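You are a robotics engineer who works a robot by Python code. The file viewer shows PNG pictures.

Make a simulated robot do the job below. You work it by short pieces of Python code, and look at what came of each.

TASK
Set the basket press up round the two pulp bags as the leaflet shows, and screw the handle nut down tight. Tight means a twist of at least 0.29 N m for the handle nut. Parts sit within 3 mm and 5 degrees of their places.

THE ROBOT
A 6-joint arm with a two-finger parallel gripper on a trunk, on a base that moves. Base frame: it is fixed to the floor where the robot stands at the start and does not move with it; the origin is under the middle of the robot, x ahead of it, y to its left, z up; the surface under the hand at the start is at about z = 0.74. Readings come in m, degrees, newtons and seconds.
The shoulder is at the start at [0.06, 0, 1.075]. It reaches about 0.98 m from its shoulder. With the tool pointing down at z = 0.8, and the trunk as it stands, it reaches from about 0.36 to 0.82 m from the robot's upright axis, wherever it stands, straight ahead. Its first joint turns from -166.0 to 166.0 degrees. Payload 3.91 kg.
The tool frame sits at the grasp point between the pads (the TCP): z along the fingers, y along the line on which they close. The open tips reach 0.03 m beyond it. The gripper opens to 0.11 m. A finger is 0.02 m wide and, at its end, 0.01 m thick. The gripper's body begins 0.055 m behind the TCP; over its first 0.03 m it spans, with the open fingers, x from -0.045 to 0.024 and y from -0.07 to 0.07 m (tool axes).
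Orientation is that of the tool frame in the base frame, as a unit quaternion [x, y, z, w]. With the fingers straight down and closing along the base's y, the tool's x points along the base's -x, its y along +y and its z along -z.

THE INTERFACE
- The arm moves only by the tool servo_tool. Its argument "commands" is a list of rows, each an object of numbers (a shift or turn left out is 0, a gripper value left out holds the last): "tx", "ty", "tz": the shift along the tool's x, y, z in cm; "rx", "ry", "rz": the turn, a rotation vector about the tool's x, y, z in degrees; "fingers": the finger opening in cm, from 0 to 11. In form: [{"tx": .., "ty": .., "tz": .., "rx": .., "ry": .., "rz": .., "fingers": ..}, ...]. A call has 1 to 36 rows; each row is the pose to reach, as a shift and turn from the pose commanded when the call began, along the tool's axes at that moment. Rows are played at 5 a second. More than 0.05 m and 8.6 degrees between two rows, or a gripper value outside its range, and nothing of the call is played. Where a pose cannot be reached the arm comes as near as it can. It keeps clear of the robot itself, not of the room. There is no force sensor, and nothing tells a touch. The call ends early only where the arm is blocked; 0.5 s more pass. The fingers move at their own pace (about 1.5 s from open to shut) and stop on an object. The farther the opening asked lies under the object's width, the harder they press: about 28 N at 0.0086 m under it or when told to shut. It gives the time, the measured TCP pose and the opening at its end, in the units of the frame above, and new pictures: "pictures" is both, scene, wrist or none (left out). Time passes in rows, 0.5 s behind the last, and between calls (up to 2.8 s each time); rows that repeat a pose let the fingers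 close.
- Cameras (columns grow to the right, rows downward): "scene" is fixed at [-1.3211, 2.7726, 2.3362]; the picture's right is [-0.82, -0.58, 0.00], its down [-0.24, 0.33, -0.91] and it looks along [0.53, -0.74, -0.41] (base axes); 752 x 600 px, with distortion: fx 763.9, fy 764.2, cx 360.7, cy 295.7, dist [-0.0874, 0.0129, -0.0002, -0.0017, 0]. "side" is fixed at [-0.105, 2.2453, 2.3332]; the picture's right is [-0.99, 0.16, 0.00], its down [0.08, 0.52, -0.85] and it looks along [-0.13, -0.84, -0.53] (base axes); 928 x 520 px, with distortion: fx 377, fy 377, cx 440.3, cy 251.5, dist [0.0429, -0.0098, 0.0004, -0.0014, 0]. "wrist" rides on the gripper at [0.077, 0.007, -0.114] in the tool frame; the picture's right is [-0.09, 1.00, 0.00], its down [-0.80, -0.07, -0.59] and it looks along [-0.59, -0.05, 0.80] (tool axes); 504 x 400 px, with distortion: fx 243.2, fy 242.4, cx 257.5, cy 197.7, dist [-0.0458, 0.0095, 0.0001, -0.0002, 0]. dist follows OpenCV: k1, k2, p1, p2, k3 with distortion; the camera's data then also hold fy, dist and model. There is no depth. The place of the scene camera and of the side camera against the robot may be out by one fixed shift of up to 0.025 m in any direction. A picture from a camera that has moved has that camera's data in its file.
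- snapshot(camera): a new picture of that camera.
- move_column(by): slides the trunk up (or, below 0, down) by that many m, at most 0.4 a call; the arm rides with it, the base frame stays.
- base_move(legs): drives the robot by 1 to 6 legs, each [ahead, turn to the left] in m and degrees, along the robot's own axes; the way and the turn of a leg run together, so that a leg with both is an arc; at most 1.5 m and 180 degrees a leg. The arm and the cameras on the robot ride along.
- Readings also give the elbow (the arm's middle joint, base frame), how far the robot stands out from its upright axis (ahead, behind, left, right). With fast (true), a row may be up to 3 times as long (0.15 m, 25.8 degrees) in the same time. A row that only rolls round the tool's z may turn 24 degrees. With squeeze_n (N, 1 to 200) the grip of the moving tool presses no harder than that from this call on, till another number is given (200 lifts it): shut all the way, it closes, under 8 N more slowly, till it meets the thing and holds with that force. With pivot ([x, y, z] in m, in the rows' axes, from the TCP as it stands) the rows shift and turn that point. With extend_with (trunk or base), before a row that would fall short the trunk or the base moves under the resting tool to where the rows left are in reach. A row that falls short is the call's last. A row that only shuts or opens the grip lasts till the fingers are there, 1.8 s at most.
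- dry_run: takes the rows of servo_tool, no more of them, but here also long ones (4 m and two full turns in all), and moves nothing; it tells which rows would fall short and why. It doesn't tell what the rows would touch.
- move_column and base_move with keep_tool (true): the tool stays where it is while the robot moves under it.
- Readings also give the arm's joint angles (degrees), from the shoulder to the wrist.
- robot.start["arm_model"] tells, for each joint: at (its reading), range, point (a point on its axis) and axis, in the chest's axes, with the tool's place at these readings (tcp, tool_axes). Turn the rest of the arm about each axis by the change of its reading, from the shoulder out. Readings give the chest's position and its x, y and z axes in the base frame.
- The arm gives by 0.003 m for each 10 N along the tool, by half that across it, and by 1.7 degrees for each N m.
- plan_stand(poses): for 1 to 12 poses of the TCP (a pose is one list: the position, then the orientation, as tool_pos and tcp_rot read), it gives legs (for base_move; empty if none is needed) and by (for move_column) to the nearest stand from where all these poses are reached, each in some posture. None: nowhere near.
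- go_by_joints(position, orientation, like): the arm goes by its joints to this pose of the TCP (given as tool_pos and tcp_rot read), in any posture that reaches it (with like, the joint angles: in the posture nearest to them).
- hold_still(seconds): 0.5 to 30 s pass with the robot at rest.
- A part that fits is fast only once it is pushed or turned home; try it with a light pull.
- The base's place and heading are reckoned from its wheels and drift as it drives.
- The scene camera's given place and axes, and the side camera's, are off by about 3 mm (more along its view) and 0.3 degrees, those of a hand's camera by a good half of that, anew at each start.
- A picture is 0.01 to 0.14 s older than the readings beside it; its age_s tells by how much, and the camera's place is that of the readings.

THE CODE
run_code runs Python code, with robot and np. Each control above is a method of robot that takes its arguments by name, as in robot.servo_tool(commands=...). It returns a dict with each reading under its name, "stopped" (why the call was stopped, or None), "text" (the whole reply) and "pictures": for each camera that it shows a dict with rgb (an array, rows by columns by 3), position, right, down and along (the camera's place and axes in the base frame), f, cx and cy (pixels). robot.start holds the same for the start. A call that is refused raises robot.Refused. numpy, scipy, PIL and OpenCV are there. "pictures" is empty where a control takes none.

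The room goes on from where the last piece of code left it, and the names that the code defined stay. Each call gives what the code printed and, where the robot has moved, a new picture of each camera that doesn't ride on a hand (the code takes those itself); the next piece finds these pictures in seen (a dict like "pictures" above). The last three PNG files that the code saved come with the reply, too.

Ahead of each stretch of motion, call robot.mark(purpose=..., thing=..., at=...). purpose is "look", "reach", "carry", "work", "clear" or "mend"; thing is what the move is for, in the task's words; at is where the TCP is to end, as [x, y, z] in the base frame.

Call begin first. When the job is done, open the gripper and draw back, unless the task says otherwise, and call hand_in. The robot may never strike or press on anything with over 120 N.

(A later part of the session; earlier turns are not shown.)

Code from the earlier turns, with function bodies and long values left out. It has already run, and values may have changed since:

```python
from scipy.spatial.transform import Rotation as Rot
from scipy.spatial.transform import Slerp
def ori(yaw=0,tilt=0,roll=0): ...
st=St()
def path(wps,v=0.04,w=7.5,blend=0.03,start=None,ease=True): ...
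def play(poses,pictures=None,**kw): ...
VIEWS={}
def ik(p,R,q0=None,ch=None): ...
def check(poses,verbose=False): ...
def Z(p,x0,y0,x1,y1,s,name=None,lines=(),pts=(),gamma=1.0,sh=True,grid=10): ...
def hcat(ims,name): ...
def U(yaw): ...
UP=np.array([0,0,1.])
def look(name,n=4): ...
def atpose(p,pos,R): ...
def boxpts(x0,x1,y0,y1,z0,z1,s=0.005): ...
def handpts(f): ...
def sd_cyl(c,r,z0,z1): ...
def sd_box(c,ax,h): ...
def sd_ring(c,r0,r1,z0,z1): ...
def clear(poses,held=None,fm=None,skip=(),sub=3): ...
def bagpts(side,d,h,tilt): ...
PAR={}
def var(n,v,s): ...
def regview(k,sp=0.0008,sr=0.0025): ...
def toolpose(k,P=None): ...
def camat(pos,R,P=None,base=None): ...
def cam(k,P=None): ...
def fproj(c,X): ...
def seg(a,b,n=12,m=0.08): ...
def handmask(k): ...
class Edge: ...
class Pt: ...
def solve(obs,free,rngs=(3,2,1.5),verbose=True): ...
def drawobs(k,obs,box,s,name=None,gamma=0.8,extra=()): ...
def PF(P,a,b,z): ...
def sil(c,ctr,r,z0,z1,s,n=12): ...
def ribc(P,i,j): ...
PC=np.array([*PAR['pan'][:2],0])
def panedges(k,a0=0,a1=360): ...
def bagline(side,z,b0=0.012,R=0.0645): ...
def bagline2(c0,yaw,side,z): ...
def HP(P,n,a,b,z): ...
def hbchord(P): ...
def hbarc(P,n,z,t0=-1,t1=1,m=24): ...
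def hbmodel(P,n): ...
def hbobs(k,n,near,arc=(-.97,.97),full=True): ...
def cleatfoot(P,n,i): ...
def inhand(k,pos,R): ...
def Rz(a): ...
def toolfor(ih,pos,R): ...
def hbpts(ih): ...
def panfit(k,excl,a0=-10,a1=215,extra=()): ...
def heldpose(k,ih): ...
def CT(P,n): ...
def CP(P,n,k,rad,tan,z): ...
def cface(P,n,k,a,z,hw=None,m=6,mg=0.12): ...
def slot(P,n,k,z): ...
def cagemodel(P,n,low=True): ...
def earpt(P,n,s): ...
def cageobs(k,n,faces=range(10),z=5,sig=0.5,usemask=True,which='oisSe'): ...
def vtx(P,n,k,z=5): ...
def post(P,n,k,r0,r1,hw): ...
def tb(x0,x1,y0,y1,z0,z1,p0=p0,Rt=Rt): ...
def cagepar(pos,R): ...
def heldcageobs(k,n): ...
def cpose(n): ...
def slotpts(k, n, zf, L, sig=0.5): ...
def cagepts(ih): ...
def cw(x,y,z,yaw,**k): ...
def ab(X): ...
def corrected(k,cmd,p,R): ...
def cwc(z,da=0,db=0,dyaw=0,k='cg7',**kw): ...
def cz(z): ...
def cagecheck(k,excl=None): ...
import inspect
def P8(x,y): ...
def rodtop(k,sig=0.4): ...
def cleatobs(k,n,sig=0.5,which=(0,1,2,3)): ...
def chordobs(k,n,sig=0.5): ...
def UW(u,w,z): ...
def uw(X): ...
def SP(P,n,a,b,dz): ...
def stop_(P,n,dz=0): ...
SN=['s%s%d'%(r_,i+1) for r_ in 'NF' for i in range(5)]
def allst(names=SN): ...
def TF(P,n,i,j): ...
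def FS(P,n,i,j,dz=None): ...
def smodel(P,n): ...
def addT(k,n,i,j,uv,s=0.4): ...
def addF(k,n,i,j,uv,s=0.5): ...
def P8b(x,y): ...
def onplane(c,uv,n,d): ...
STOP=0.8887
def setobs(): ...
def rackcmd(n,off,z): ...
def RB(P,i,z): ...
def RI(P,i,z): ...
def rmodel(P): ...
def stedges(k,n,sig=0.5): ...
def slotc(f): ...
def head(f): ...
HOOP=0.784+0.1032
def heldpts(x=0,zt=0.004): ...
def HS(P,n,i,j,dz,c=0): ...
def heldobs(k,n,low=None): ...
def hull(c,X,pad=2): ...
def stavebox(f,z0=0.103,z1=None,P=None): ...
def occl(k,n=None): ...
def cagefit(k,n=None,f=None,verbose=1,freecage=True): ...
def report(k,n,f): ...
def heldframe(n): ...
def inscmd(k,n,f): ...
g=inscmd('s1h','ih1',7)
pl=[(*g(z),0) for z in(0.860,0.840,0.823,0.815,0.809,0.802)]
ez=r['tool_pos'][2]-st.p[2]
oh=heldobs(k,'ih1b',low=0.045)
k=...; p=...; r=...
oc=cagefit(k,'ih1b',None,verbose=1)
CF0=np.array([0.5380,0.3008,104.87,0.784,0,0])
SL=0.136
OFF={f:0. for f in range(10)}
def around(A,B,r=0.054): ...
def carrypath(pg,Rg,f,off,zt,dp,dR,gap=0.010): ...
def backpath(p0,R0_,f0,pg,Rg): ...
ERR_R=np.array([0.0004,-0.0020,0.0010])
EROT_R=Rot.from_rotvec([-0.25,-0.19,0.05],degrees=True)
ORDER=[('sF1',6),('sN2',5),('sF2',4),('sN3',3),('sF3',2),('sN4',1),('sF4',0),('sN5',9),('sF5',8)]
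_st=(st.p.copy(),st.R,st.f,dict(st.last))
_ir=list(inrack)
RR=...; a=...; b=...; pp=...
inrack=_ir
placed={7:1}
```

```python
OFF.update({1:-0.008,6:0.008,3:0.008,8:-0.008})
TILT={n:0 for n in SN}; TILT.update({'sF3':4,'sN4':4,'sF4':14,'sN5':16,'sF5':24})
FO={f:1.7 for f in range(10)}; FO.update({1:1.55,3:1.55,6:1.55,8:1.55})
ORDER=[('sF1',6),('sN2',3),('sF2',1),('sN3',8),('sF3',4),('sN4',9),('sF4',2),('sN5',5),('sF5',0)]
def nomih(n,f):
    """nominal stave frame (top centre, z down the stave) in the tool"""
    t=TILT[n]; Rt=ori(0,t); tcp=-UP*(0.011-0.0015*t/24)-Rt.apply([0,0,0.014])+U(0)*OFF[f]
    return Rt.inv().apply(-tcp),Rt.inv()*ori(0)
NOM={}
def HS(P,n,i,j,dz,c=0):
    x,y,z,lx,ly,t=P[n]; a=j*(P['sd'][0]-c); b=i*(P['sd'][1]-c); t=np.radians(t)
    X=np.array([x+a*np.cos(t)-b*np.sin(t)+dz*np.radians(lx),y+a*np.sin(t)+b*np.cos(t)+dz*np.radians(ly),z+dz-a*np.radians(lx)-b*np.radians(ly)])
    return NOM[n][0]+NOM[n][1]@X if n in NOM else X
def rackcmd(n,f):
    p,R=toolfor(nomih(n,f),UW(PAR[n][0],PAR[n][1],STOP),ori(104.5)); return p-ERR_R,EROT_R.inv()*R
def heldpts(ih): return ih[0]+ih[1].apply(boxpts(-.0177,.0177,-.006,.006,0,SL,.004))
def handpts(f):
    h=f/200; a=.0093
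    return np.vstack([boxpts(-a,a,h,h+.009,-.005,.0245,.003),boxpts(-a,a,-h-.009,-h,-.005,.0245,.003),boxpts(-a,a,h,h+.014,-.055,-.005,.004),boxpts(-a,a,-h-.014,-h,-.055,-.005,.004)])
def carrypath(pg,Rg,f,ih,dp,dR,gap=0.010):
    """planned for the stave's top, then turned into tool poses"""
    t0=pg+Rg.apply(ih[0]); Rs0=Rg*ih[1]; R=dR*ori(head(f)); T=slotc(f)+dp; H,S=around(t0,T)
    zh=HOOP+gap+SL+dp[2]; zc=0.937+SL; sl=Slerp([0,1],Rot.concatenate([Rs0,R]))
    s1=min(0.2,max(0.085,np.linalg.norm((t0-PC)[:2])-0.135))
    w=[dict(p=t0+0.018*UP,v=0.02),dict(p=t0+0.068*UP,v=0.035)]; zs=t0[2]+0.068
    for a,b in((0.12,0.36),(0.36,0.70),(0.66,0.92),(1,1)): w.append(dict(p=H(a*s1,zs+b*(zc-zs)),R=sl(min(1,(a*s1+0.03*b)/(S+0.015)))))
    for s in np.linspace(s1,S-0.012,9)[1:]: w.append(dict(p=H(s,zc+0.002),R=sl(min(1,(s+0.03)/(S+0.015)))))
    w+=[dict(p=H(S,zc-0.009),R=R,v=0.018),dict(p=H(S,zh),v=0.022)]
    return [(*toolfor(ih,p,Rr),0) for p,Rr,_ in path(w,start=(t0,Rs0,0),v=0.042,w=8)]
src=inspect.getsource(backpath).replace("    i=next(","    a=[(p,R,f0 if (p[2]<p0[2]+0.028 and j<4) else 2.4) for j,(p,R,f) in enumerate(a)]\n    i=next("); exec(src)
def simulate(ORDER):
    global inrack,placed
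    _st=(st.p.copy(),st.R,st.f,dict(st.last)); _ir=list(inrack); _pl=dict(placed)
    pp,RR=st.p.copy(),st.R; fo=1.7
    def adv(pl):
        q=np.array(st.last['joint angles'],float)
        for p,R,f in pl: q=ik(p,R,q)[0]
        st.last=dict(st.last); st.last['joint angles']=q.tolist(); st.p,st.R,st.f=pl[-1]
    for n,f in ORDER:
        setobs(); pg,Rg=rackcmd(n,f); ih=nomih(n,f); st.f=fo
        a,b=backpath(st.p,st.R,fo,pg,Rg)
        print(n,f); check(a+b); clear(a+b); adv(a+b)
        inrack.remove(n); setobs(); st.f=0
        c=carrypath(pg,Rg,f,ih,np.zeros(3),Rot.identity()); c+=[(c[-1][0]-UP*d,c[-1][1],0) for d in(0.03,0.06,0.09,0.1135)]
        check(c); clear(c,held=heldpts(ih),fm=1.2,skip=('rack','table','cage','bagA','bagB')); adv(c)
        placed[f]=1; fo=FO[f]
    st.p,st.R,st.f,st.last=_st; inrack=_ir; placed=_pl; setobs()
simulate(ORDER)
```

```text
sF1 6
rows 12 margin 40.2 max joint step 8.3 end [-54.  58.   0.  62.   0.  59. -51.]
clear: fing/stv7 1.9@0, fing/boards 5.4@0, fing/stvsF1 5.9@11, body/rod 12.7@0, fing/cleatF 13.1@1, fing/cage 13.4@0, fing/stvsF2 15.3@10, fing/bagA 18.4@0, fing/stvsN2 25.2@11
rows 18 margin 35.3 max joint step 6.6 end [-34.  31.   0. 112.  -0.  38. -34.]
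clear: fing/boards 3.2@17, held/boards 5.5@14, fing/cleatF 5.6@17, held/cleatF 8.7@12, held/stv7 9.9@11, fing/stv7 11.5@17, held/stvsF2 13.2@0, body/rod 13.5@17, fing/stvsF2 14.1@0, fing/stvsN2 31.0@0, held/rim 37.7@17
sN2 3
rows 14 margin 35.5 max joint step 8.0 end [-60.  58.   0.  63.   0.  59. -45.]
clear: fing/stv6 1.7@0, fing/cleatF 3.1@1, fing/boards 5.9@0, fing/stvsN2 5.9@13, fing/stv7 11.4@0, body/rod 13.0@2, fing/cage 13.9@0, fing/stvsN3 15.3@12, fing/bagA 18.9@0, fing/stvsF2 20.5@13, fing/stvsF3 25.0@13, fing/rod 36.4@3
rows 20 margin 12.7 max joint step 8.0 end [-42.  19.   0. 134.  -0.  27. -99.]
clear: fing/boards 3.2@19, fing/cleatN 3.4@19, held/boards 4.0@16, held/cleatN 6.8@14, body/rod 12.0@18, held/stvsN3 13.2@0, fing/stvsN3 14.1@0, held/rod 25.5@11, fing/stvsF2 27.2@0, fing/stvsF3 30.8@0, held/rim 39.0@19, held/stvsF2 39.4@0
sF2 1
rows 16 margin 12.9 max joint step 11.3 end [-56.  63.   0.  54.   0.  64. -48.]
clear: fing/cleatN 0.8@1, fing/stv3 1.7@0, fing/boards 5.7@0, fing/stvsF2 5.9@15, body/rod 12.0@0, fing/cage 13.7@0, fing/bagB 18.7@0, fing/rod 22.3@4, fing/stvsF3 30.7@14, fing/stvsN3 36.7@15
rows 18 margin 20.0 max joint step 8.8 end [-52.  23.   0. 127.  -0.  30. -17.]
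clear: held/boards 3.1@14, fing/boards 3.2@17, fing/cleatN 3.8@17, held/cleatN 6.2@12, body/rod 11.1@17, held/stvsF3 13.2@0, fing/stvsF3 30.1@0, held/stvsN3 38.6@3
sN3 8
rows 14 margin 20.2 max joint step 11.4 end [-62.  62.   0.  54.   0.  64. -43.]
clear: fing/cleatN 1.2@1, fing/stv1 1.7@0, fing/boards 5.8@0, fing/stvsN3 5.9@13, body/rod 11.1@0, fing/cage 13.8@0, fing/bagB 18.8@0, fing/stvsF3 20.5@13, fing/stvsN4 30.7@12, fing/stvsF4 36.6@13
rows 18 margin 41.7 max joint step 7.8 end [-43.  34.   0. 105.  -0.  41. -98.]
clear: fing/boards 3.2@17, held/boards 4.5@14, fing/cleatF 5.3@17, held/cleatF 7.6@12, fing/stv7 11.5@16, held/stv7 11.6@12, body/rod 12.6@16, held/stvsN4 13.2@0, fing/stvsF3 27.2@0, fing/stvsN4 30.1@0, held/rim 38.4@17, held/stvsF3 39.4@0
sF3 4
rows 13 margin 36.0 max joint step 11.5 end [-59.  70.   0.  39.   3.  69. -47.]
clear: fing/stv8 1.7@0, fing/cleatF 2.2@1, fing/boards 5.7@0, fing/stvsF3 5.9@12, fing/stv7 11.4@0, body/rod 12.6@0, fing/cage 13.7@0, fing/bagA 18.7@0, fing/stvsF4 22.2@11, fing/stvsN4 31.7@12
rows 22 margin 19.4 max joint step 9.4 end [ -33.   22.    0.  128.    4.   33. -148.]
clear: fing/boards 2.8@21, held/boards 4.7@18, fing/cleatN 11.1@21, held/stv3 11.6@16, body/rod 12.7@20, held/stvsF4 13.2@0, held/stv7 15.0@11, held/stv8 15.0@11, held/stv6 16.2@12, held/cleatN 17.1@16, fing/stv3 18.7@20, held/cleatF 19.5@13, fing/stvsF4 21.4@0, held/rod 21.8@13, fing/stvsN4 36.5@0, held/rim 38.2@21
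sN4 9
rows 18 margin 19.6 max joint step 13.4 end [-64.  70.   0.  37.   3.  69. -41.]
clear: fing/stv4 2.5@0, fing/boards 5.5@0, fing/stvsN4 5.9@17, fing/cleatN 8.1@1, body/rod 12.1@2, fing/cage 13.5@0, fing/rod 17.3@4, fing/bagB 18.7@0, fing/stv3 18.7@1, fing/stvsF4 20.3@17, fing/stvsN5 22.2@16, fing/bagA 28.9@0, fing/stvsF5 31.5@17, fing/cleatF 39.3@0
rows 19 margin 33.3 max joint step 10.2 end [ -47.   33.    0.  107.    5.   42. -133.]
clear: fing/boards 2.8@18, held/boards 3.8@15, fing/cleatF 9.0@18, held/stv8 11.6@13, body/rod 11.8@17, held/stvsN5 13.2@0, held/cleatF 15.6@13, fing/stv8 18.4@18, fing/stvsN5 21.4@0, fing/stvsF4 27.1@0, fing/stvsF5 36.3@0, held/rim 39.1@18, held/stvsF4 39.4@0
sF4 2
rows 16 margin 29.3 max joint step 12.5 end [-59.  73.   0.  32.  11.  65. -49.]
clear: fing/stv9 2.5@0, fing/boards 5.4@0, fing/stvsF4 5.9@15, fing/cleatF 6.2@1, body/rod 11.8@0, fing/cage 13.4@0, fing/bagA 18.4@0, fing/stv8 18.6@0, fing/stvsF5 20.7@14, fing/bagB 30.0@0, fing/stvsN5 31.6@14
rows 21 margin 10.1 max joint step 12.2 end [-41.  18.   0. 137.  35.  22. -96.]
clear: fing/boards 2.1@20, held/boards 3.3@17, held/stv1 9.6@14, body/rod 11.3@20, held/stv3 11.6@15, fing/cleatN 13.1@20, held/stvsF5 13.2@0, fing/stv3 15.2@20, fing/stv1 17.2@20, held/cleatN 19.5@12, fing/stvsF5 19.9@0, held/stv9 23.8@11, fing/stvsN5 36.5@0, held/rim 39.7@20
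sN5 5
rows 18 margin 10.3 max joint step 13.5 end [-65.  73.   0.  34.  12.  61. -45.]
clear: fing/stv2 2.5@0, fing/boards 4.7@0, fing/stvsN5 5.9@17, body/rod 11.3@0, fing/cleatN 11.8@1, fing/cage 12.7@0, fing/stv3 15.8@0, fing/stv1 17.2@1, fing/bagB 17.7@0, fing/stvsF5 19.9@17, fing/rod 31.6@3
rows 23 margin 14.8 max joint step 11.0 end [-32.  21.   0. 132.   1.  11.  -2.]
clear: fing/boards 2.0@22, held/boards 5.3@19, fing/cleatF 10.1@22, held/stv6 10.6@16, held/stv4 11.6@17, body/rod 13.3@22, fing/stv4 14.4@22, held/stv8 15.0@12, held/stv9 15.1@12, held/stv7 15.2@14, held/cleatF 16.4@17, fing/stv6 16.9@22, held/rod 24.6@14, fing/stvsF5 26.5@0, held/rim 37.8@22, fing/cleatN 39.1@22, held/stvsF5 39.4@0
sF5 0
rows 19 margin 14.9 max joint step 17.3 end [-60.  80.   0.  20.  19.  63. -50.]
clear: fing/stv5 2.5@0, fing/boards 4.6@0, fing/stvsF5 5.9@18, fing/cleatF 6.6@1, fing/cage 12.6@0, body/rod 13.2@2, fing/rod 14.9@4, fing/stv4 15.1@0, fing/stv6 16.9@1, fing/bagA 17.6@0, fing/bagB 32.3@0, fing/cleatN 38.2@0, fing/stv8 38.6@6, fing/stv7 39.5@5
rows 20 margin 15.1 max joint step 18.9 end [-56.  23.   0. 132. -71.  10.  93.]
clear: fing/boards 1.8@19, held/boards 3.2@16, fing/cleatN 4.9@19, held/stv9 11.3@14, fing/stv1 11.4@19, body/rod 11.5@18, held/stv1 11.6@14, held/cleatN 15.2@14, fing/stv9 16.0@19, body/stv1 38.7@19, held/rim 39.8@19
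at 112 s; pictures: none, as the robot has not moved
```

```python
exec(inspect.getsource(backpath).replace("p0[2]+0.028","p0[2]+0.048")) if False else None
def backpath(p0,R0_,f0,pg,Rg):
    H,S=around(p0,pg,0.062); sl=Slerp([0,1],Rot.concatenate([R0_,Rg]))
    near=min(np.linalg.norm((H(s,0)-PC)[:2]) for s in np.linspace(0.01,S,60))<0.0785
    zc=0.99 if near else 0.968
    up=[dict(p=p0+0.014*UP,v=0.016),dict(p=p0*[1,1,0]+UP*(zc-0.008),v=0.03)]
    w=[dict(p=H(0.012,zc))]
    for s in np.linspace(0.012,S-0.06,9)[1:]:
        dcage=np.linalg.norm((H(s,0)-PC)[:2]); z=np.interp(dcage,[0.11,0.2],[zc,0.958])
        w.append(dict(p=H(s,z),R=sl(min(1,(s-0.012)/(S-0.05)))))
    w+=[dict(p=H(S-0.012,0.945),R=Rg),dict(p=pg+0.036*UP,v=0.022),dict(p=pg,v=0.02)]
    a=path(up+w,start=(p0,R0_,f0),v=0.042,w=8)
    i=next(i for i,q in enumerate(a) if q[0][2]>p0[2]+0.03)
    a=[(p,R,f0 if j<=i else 2.4) for j,(p,R,f) in enumerate(a)]
    return a[:i+1],a[i+1:]
def nomih(n,f):
    t=TILT[n]; Rt=ori(0,t); tcp=-UP*(0.0105-0.0022*t/24)-Rt.apply([0,0,0.014])+U(0)*OFF[f]
    return Rt.inv().apply(-tcp),Rt.inv()*ori(0)
ORDER=[('sF1',6),('sN2',3),('sF2',1),('sN3',8),('sF3',5),('sN4',0),('sF4',4),('sN5',9),('sF5',2)]
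ERR_C=np.array([0.0010,-0.0024,-0.0004]); EROT_C=Rot.from_rotvec([-0.15,-0.12,0.1],degrees=True)
def fetch(i,fprev):
    """let go of the last stave, go to stave i, look"""
    n,f=ORDER[i]; setobs(); pg,Rg=rackcmd(n,f); fo=FO[fprev]
    p1=st.p+0.001*UP
    a,b=backpath(p1,st.R,fo,pg,Rg); check(a+b); clear(a+b,fm=None)
    robot.mark(purpose='clear',thing='stave',at=[float(x) for x in a[-1][0]])
    play([(st.p,st.R,fo)]+a)
    robot.mark(purpose='reach',thing='stave',at=[float(x) for x in pg])
    play(b)
    k='r%d'%i; p=look(k); p['open']=st.last['opening']; regview(k)
    o=stedges(k,n); solve(o,['v_'+k,n],rngs=(3,2,1.5),verbose=0)
    ih=nomih(n,f); m='ih'+k; NOM[m]=(ih[0],ih[1].as_matrix())
    d=ih[1].inv().apply(inhand(k,SP(PAR,n,0,0,0),Rot.identity())[0]-ih[0]); print('stave top off its planned place in the hand, mm',(d*1000).round(1),'true-cmd',((toolpose(k)[0]-st.p)*1000).round(1),[len(e.idx) for e in o])
    var(m,[d[0],0,d[2],0,0,0],[0.0008,0.0006,0.0007,0.3,0.4,0.3])
    return k,o,d
def carry(i):
    n,f=ORDER[i]; m='ihr%d'%i; ih=heldframe(m); inrack.remove(n); setobs()
    pl=carrypath(st.p,st.R,f,ih,-ERR_C,EROT_C.inv()); check(pl); clear(pl,held=heldpts(ih),fm=1.2,skip=('rack','table'))
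    play([(st.p,st.R,0)]); assert 0.009<st.last['opening']<0.0135,'grip'
    robot.mark(purpose='carry',thing='stave',at=[float(x) for x in slotc(f)+UP*0.923])
    play(pl)
    return hoverfit(i)
def hoverfit(i,k=None):
    n,f=ORDER[i]; m='ihr%d'%i
    k=k or 'h%d'%i; p=look(k); p['open']=st.last['opening']; regview(k)
    oh=heldobs(k,m); solve(oh,[m],rngs=(4,2,1.5),verbose=2)
    var('cF',CF0,[0.0004,0.0004,0.3,0.0001,0.02,0.02]); oc=cagefit(k,m,f,verbose=1)
    print('true-cmd',((toolpose(k)[0]-st.p)*1000).round(1),(toolpose(k)[1]*st.R.inv()).as_rotvec(degrees=True).round(2)); report(k,m,f)
    c=cam(k); u,v=fproj(c,(slotc(f)+UP*HOOP)[None])[0].astype(int); x0=int(np.clip(fproj(c,(PC*[1,1,0]+UP*HOOP)[None])[0,0]-105,0,294))
    a=drawobs(k,oc,(x0,0,x0+210,190),6,gamma=0.7)
    y0=max(0,v-55); pt,Rt=toolpose(k)
    L=[slot(PAR,'cF',f,PAR['cg'][5])]+[(pt+Rt.apply(e.fn(PAR,None)),(255,0,255)) for e in oh]
    b=Z(c,u-25,y0,u+25,y0+95,12,gamma=0.7,lines=L); hcat([a,b],'b.png'); return oc
k,o,d=fetch(0,7)
drawobs(k,o,(190,90,330,240),6,'a.png')
if np.abs(d).max()<0.0022: oc=carry(0)
```

```text
rows 12 margin 40.3 max joint step 8.2 end [-54.  58.   0.  62.   0.  59. -51.]
clear: fing/stv7 -3.8@0, fing/boards 5.7@0, fing/stvsF1 5.9@11, body/rod 12.7@0, fing/cage 13.7@0, fing/stvsF2 15.3@10, fing/cleatF 15.4@0, fing/bagA 18.9@0, fing/stvsN2 25.3@11
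t 114.1 pos [0.6131, 0.3453, 0.9674] err mm [-1.  -2.6 -0.6] deg [-0.13 -0.1   0.03] open 0.0172 j [-40.4, 30.6, 0.0, 102.8, 0.2, 46.5, -64.3] stopped None
t 116.4 pos [0.6174, 0.5663, 0.8903] err mm [-0.5 -0.3 -0.9] deg [-0.09 -0.17  0.18] open 0.0239 j [-54.1, 58.3, 0.0, 62.6, 0.2, 59.0, -50.5] stopped None
r0 cam-cmd mm [1.9 0.  0.1] deg [-0.19 -0.07  0.  ]
stave top off its planned place in the hand, mm [ 0.6 -0.6 -1.8] true-cmd [ 0.1 -0.7 -0.8] [2, 4, 7, 6]
rows 14 margin 40.2 max joint step 6.5 end [-35.  21.   0. 107.   0.  53. -34.]
clear: held/boards 4.2@13, held/cleatF 6.2@12, held/stv7 8.6@12, held/cage 10.6@13, held/stvsF2 13.8@0, fing/stvsF2 14.1@0, held/bagA 15.6@13, fing/stvsN2 31.1@0
t 117.2 pos [0.6178, 0.5664, 0.8913] err mm [-0.1 -0.2  0.1] deg [-0.09 -0.17  0.18] open 0.011 j [-54.1, 58.3, 0.0, 62.5, 0.2, 59.1, -50.6] stopped None
t 120.5 pos [0.6126, 0.2811, 1.0354] err mm [-1.4 -1.5  0. ] deg [-0.31 -0.09  0.29] open 0.011 j [-34.8, 20.5, 0.0, 107.3, -0.2, 52.3, -34.0] stopped None
h0 cam-cmd mm [-2.4 -1.9 -1.4] deg [-0.44 -0.1   0.28]
ihr0 [ 0.001  -0.0001 -0.0016 -0.0749 -0.0642  0.0506] +- [0.0003 0.0002 0.0005 0.1021 0.1248 0.2951]
   T:h0 r 16 mean -0.38 rms 0.39
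   T:h0 l 16 mean 0.41 rms 0.44
   T:h0 tnear 5 mean -0.32 rms 0.35
   T:h0 tfar 5 mean 0.71 rms 0.71
   T:h0 foot 6 mean -0.12 rms 0.13
v_h0 [ 0.0004 -0.0018 -0.     -0.0012  0.001   0.0001] +- [0.0002 0.0003 0.0002 0.0017 0.0013 0.0016]
cF [  0.5375   0.3006 105.0073   0.784   -0.0009  -0.0008] +- [0.0001 0.0002 0.1174 0.0001 0.0199 0.0199]
true-cmd [-0.9 -3.  -0.5] [-0.32 -0.01  0.19]
top  radial -1.0 tang -1.5 z 1033.0
foot radial -1.0 tang -1.8 z 897.0
twist -0.09
at 120 s; pictures: scene, side, a.png, b.png
```

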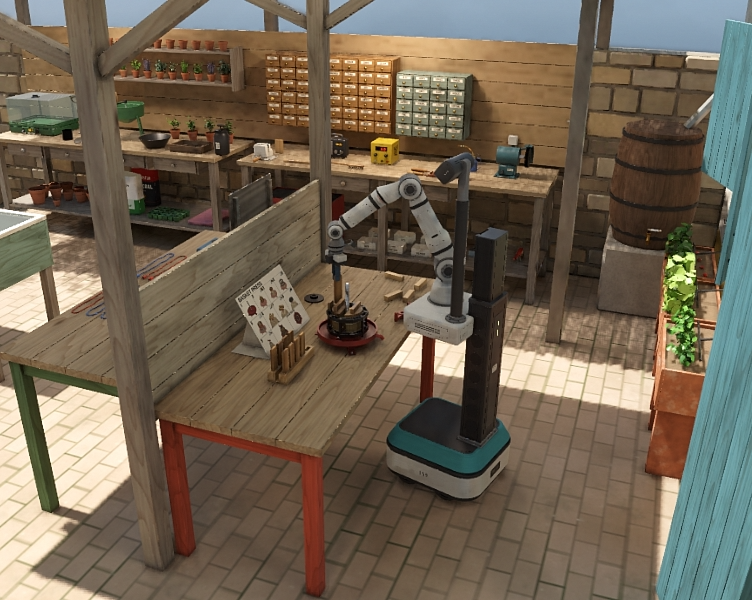

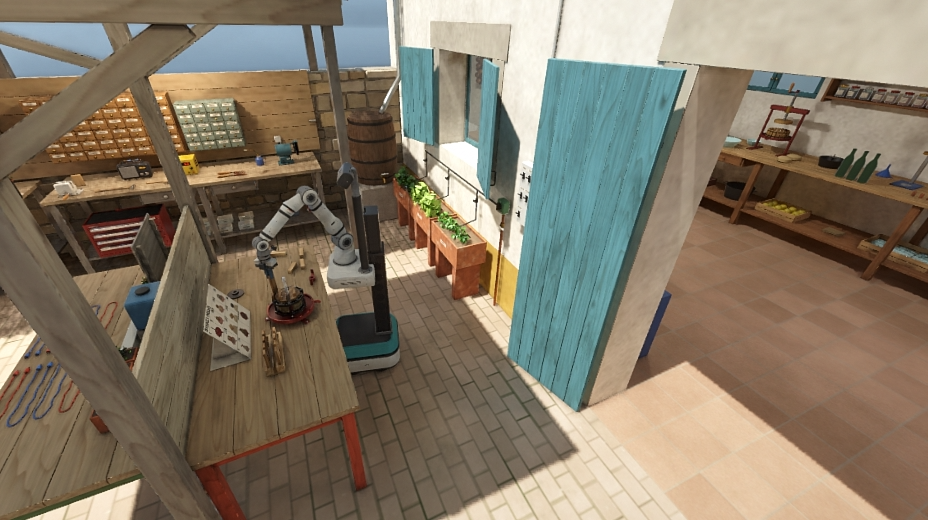

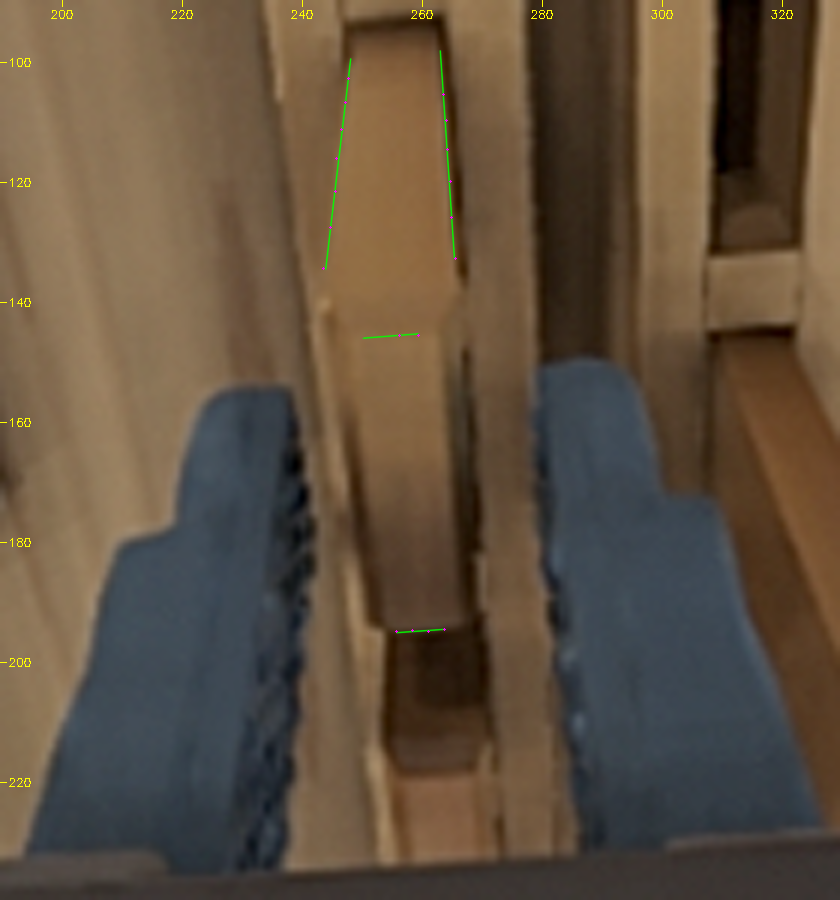

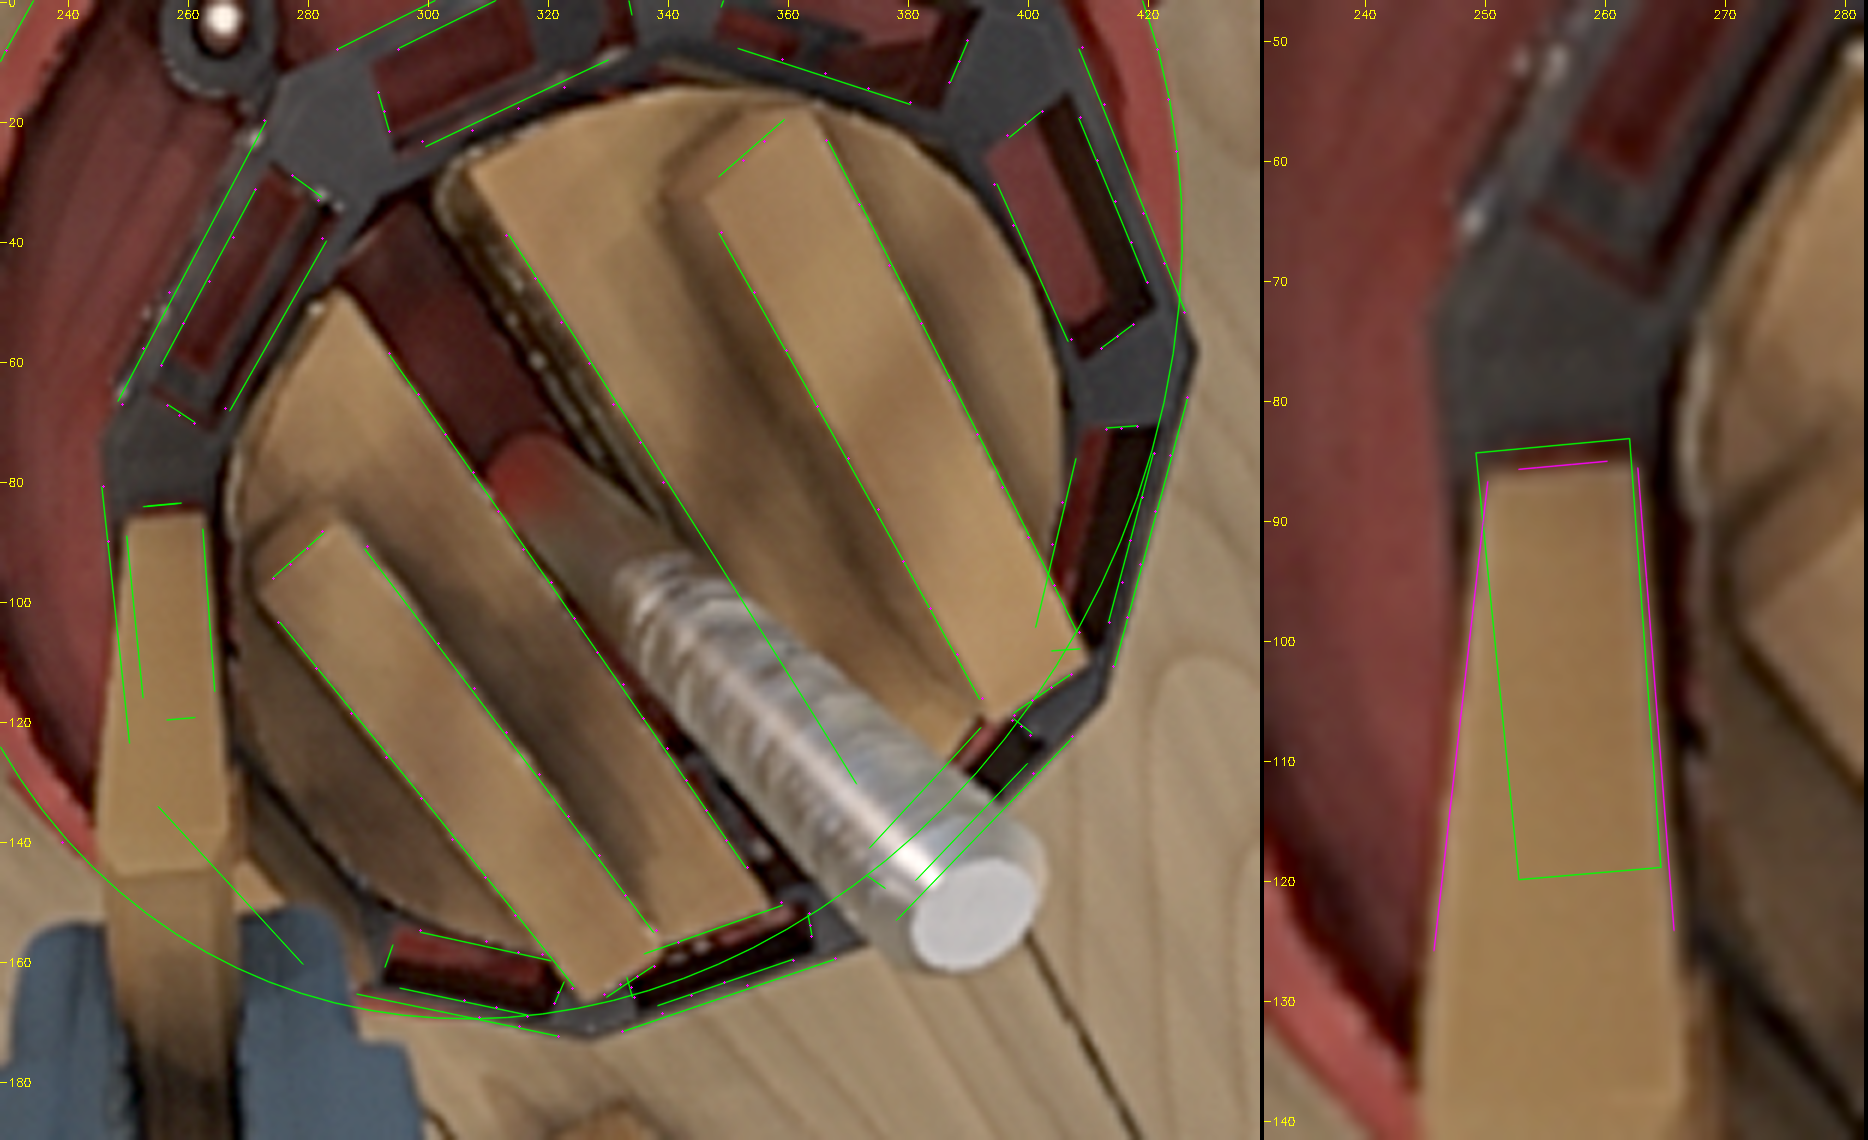

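```python
def insert(i,k=None):
    n,f=ORDER[i]; m='ihr%d'%i; k=k or 'h%d'%i; g=inscmd(k,m,f)
    z0=(toolpose(k)[0]+toolpose(k)[1].apply(HS(PAR,m,0,0,SL)))[2]
    zs=[max(HOOP+0.005,z0-0.005),HOOP+0.001,HOOP-0.006,0.866,0.845,0.825,0.816,0.809,0.797,0.787,0.7825]
    r=play([(*g(z),0) for z in zs])
    k2='d%d'%i; p=look(k2); p['open']=r['opening']; p.pop('cmd'); regview(k2)
    m2=m+'d'; NOM[m2]=NOM[m]; var(m2,PAR[m],[0.0002,0.0006,0.004,0.05,0.4,0.3])
    o=heldobs(k2,m2,low=0.028)[2:]; solve(o,[m2],rngs=(5,2),verbose=0)
    pt,Rt=toolpose(k2); top=pt+Rt.apply(HS(PAR,m2,0,0,0)); slip=PAR[m2][2]-PAR[m][2]
    print('slot',f,'top z %.1f slip %.1f'%(top[2]*1000,slip*1000),[len(e.idx) for e in o])
    Z(cam(k2),170,40,380,240,4.5,'c.png',gamma=0.7,lines=[slot(PAR,'cF',f,PAR['cg'][5])]+[(pt+Rt.apply(e.fn(PAR,None)),(255,0,255)) for e in o])
    ok=0.917<top[2]<0.9228 and abs(slip)<0.002
    if ok: placed[f]=top[2]
    return ok
def cycle(i):
    if not insert(i): print('NOT SEATED'); return
    if i+1<len(ORDER):
        k,o,d=fetch(i+1,ORDER[i][1]); drawobs(k,o,(190,60,330,240),5,'a.png')
        if np.abs(d).max()<0.003: carry(i+1)
        else: print('OFF IN RACK')
ERR_R=np.array([0.0003,-0.0013,0.0]); ERR_C=np.array([-0.0003,-0.0026,-0.0004]); EROT_C=Rot.from_rotvec([-0.2,-0.08,0.15],degrees=True)
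cycle(0)
```

```text
t 122.9 pos [0.615, 0.2808, 0.9223] err mm [-0.5 -2.9  1.4] deg [-0.33  0.    0.11] open 0.011 j [-34.7, 31.1, 0.0, 111.3, 0.0, 37.8, -34.2] stopped None
d0 cam-cmd mm [-0.7 -1.   1.8] deg [-0.44  0.19  0.1 ]
slot 6 top z 920.6 slip 0.1 [5, 5]
rows 14 margin 36.4 max joint step 7.9 end [-60.  58.   0.  63.   0.  59. -45.]
clear: fing/stv6 -3.9@0, fing/boards 4.4@0, fing/cleatF 5.9@0, fing/stvsN2 6.0@13, fing/stv7 7.2@0, fing/cage 12.3@0, body/rod 12.6@2, fing/stvsN3 16.0@12, fing/bagA 17.3@0, fing/stvsF2 21.1@13, fing/stvsF3 25.9@13, fing/rod 37.8@3
t 124.2 pos [0.6153, 0.2833, 0.9531] err mm [-0.2 -0.4 -0.8] deg [-0.01 -0.47  0.1 ] open 0.0158 j [-34.8, 27.9, 0.0, 110.6, 0.1, 41.0, -34.2] stopped None
t 127.1 pos [0.555, 0.6, 0.8919] err mm [-0.3 -2.7 -0.3] deg [-0.16 -0.26  0.09] open 0.0238 j [-60.0, 57.3, 0.0, 64.4, 0.0, 58.2, -44.4] stopped None
r1 cam-cmd mm [-0.4 -1.7  0.1] deg [-0.16 -0.24 -0.01]
stave top off its planned place in the hand, mm [-1.7 -0.7 -0.7] true-cmd [-0.1 -2.1 -0.7] [1, 4, 7, 6]
rows 16 margin 18.6 max joint step 8.0 end [-42.   5.   0. 128.   0.  46. -99.]
clear: held/boards 3.3@15, held/cleatN 5.1@14, held/cage 10.5@15, held/stvsN3 12.2@0, fing/stvsN3 14.8@0, held/bagB 15.5@15, held/rod 25.6@11, fing/stvsF2 27.8@0, fing/stvsF3 31.7@0, held/stvsF2 39.5@0
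t 127.9 pos [0.5551, 0.6001, 0.8916] err mm [-0.2 -2.6 -0.6] deg [-0.16 -0.26  0.09] open 0.0108 j [-60.0, 57.3, 0.0, 64.3, 0.0, 58.2, -44.4] stopped None
t 131.5 pos [0.4814, 0.2428, 1.034] err mm [-1.6 -2.8 -2.4] deg [-0.02 -0.26 -0.12] open 0.0108 j [-41.7, 4.8, 0.0, 129.2, 0.0, 45.7, -99.0] stopped None
h1 cam-cmd mm [-0.7 -1.1 -0.3] deg [-0.1  -0.31 -0.2 ]
ihr1 [-0.0015 -0.0001 -0.0007 -0.1001 -0.0645  0.0335] +- [0.0003 0.0002 0.0005 0.1026 0.1195 0.295 ]
   T:h1 r 16 mean -0.25 rms 0.26
   T:h1 l 16 mean 0.29 rms 0.37
   T:h1 tnear 5 mean -0.17 rms 0.21
   T:h1 tfar 5 mean 0.35 rms 0.36
   T:h1 foot 6 mean -0.09 rms 0.10
v_h1 [-0.     -0.0031 -0.      0.0001 -0.0036  0.0008] +- [0.0002 0.0003 0.0003 0.0016 0.0013 0.0017]
cF [  0.5369   0.3004 104.8772   0.784    0.0005  -0.0046] +- [0.0002 0.0002 0.1328 0.0001 0.0199 0.0199]
true-cmd [-0.8 -4.4 -0.9] [-0.03 -0.4  -0.06]
top  radial 1.1 tang 1.3 z 1032.7
foot radial 0.1 tang 1.4 z 896.7
twist -0.11
at 132 s; pictures: scene, side, c.png, a.png, b.png
```

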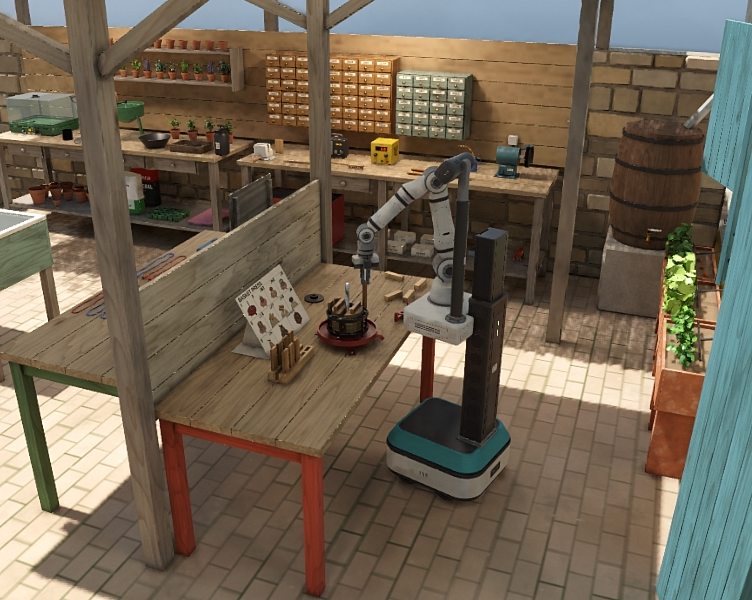

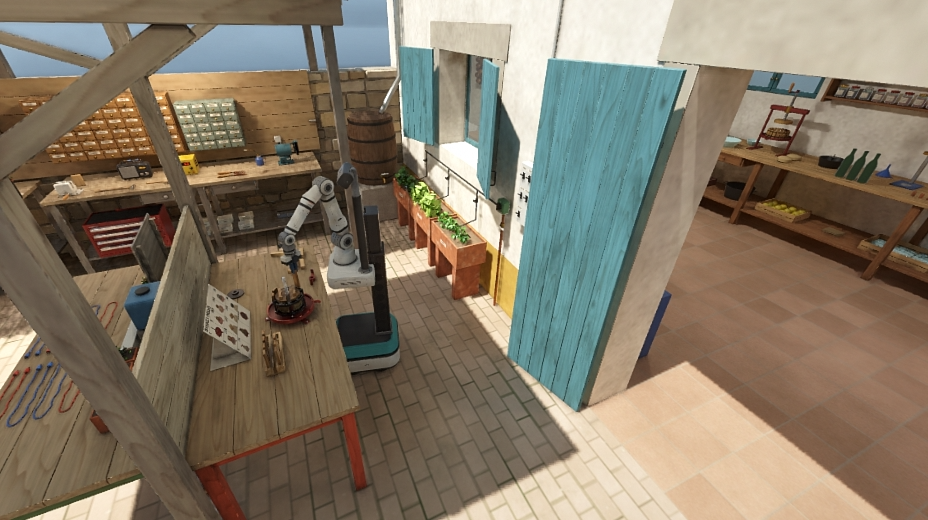

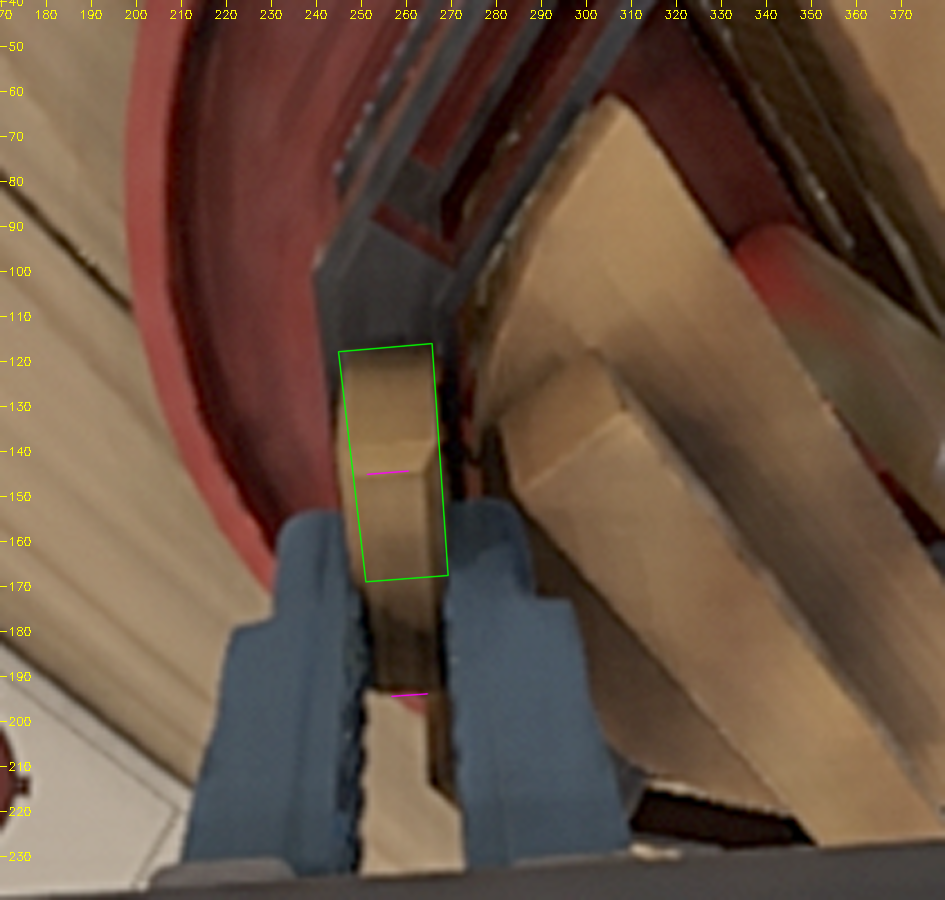

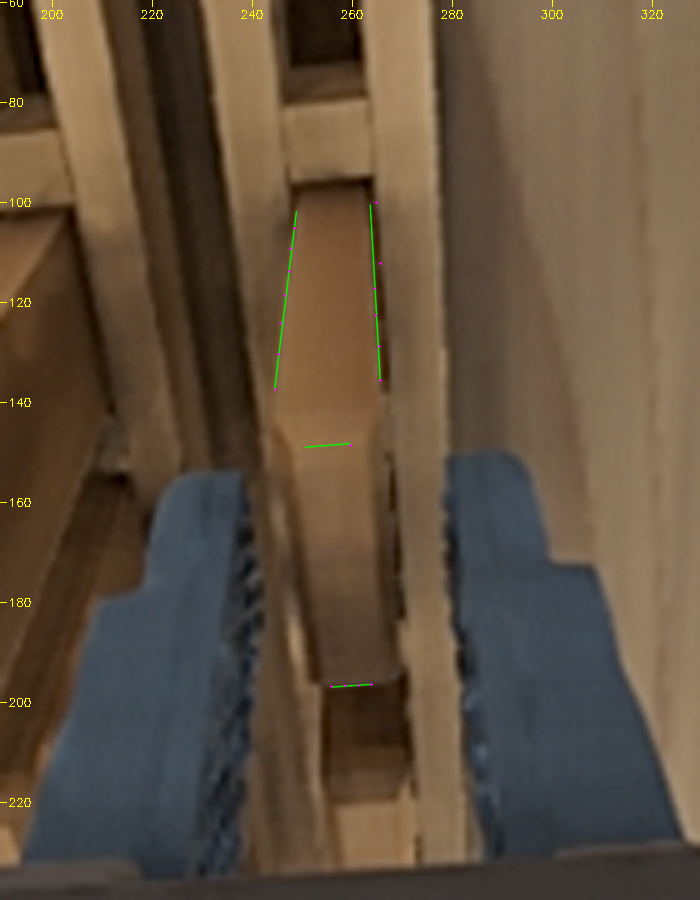

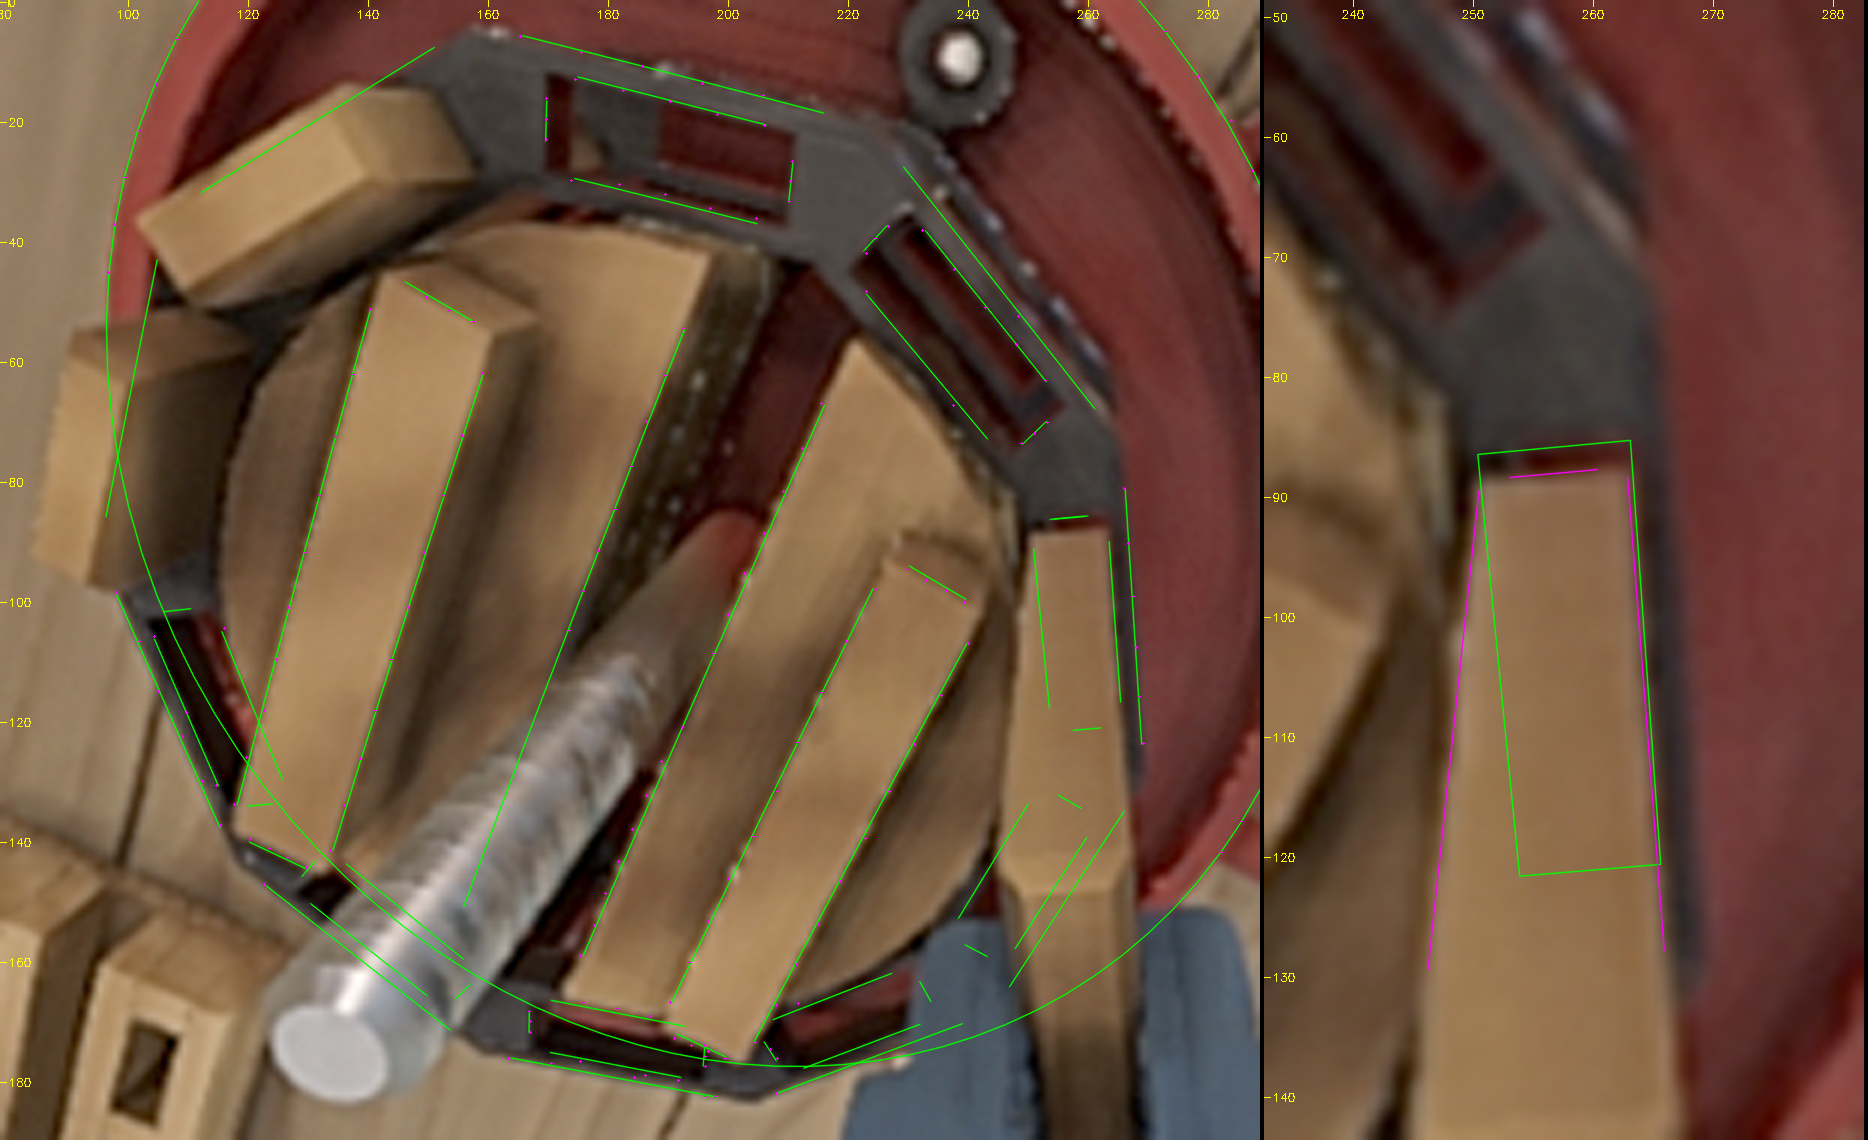

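```python
ERR_R=np.array([0.0001,-0.0015,-0.0003]); CF0[:2]=[0.5374,0.3005]; ERR_C=np.array([-0.0005,-0.003,-0.0005])
cycle(1)
```

```text
t 134.0 pos [0.4804, 0.2452, 0.9228] err mm [-2.3 -2.1  0.6] deg [-0.17 -0.03 -0.02] open 0.0108 j [-41.9, 19.1, 0.0, 133.8, 0.1, 27.6, -99.2] stopped None
d1 cam-cmd mm [-0.7 -2.3  2.9] deg [-0.28 -0.09 -0.02]
slot 3 top z 921.5 slip -0.4 [5, 4]
rows 16 margin 13.7 max joint step 11.2 end [-56.  63.   0.  53.   0.  64. -48.]
clear: fing/stv3 -4.9@0, fing/cleatN 0.5@0, fing/boards 5.5@0, fing/stvsF2 5.7@15, body/rod 8.7@0, fing/cage 13.5@0, fing/bagB 18.5@0, fing/rod 25.5@4, fing/stvsF3 31.2@14, fing/stvsN3 37.6@15
t 135.3 pos [0.4831, 0.246, 0.9534] err mm [ 0.4 -1.3  0.1] deg [ 0.15 -0.51  0.13] open 0.016 j [-41.9, 14.8, 0.0, 133.1, 0.0, 32.0, -99.0] stopped None
t 138.5 pos [0.6094, 0.5998, 0.8918] err mm [ 0.  -0.5 -0.7] deg [-0.34 -0.12  0.09] open 0.0241 j [-56.3, 62.3, 0.0, 54.0, 0.0, 63.7, -48.3] stopped None
r2 cam-cmd mm [ 0.5 -0.   1.8] deg [-0.38 -0.11  0.13]
stave top off its planned place in the hand, mm [ 0.  -0.2  0.1] true-cmd [ 0.1 -0.7 -0.3] [4, 4, 8, 8]
rows 14 margin 25.4 max joint step 8.8 end [-52.  10.   0. 122.   0.  48. -17.]
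clear: held/boards 5.5@13, held/cleatN 7.9@13, held/cage 10.6@13, held/stvsF3 13.7@0, held/bagB 15.7@13, fing/stvsF3 30.7@0, held/stvsN3 39.0@3
t 139.2 pos [0.6094, 0.5998, 0.8915] err mm [ 0.  -0.5 -1. ] deg [-0.34 -0.12  0.09] open 0.0105 j [-56.3, 62.3, 0.0, 54.0, 0.0, 63.7, -48.3] stopped None
t 142.5 pos [0.4609, 0.3203, 1.0353] err mm [ 0.3 -4.2 -1.9] deg [ 0.02 -0.2  -0.08] open 0.0105 j [-51.9, 10.0, 0.0, 122.2, 0.1, 47.4, -16.6] stopped None
h2 cam-cmd mm [ 1.1 -3.4 -0.6] deg [-0.07 -0.02 -0.24]
ihr2 [-0.0001 -0.0001 -0.0003 -0.0995 -0.1007  0.0015] +- [0.0003 0.0002 0.0005 0.1136 0.1284 0.2955]
   T:h2 r 16 mean -0.14 rms 0.19
   T:h2 l 13 mean 0.28 rms 0.52
   T:h2 tnear 5 mean -0.05 rms 0.10
   T:h2 tfar 4 mean 0.06 rms 0.26
   T:h2 foot 6 mean -0.04 rms 0.09
v_h2 [-0.0029 -0.0014 -0.0002 -0.0009 -0.0081 -0.0034] +- [0.0003 0.0003 0.0003 0.0016 0.0015 0.0019]
cF [  0.5377   0.3009 105.1199   0.784   -0.0027   0.0027] +- [0.0002 0.0002 0.1607 0.0001 0.0199 0.0199]
true-cmd [-2.5 -4.  -1. ] [-0.07 -0.54 -0.3 ]
top  radial 1.9 tang 1.9 z 1033.1
foot radial 0.7 tang 1.0 z 897.1
twist -0.69
at 142 s; pictures: scene, side, c.png, a.png, b.png
```

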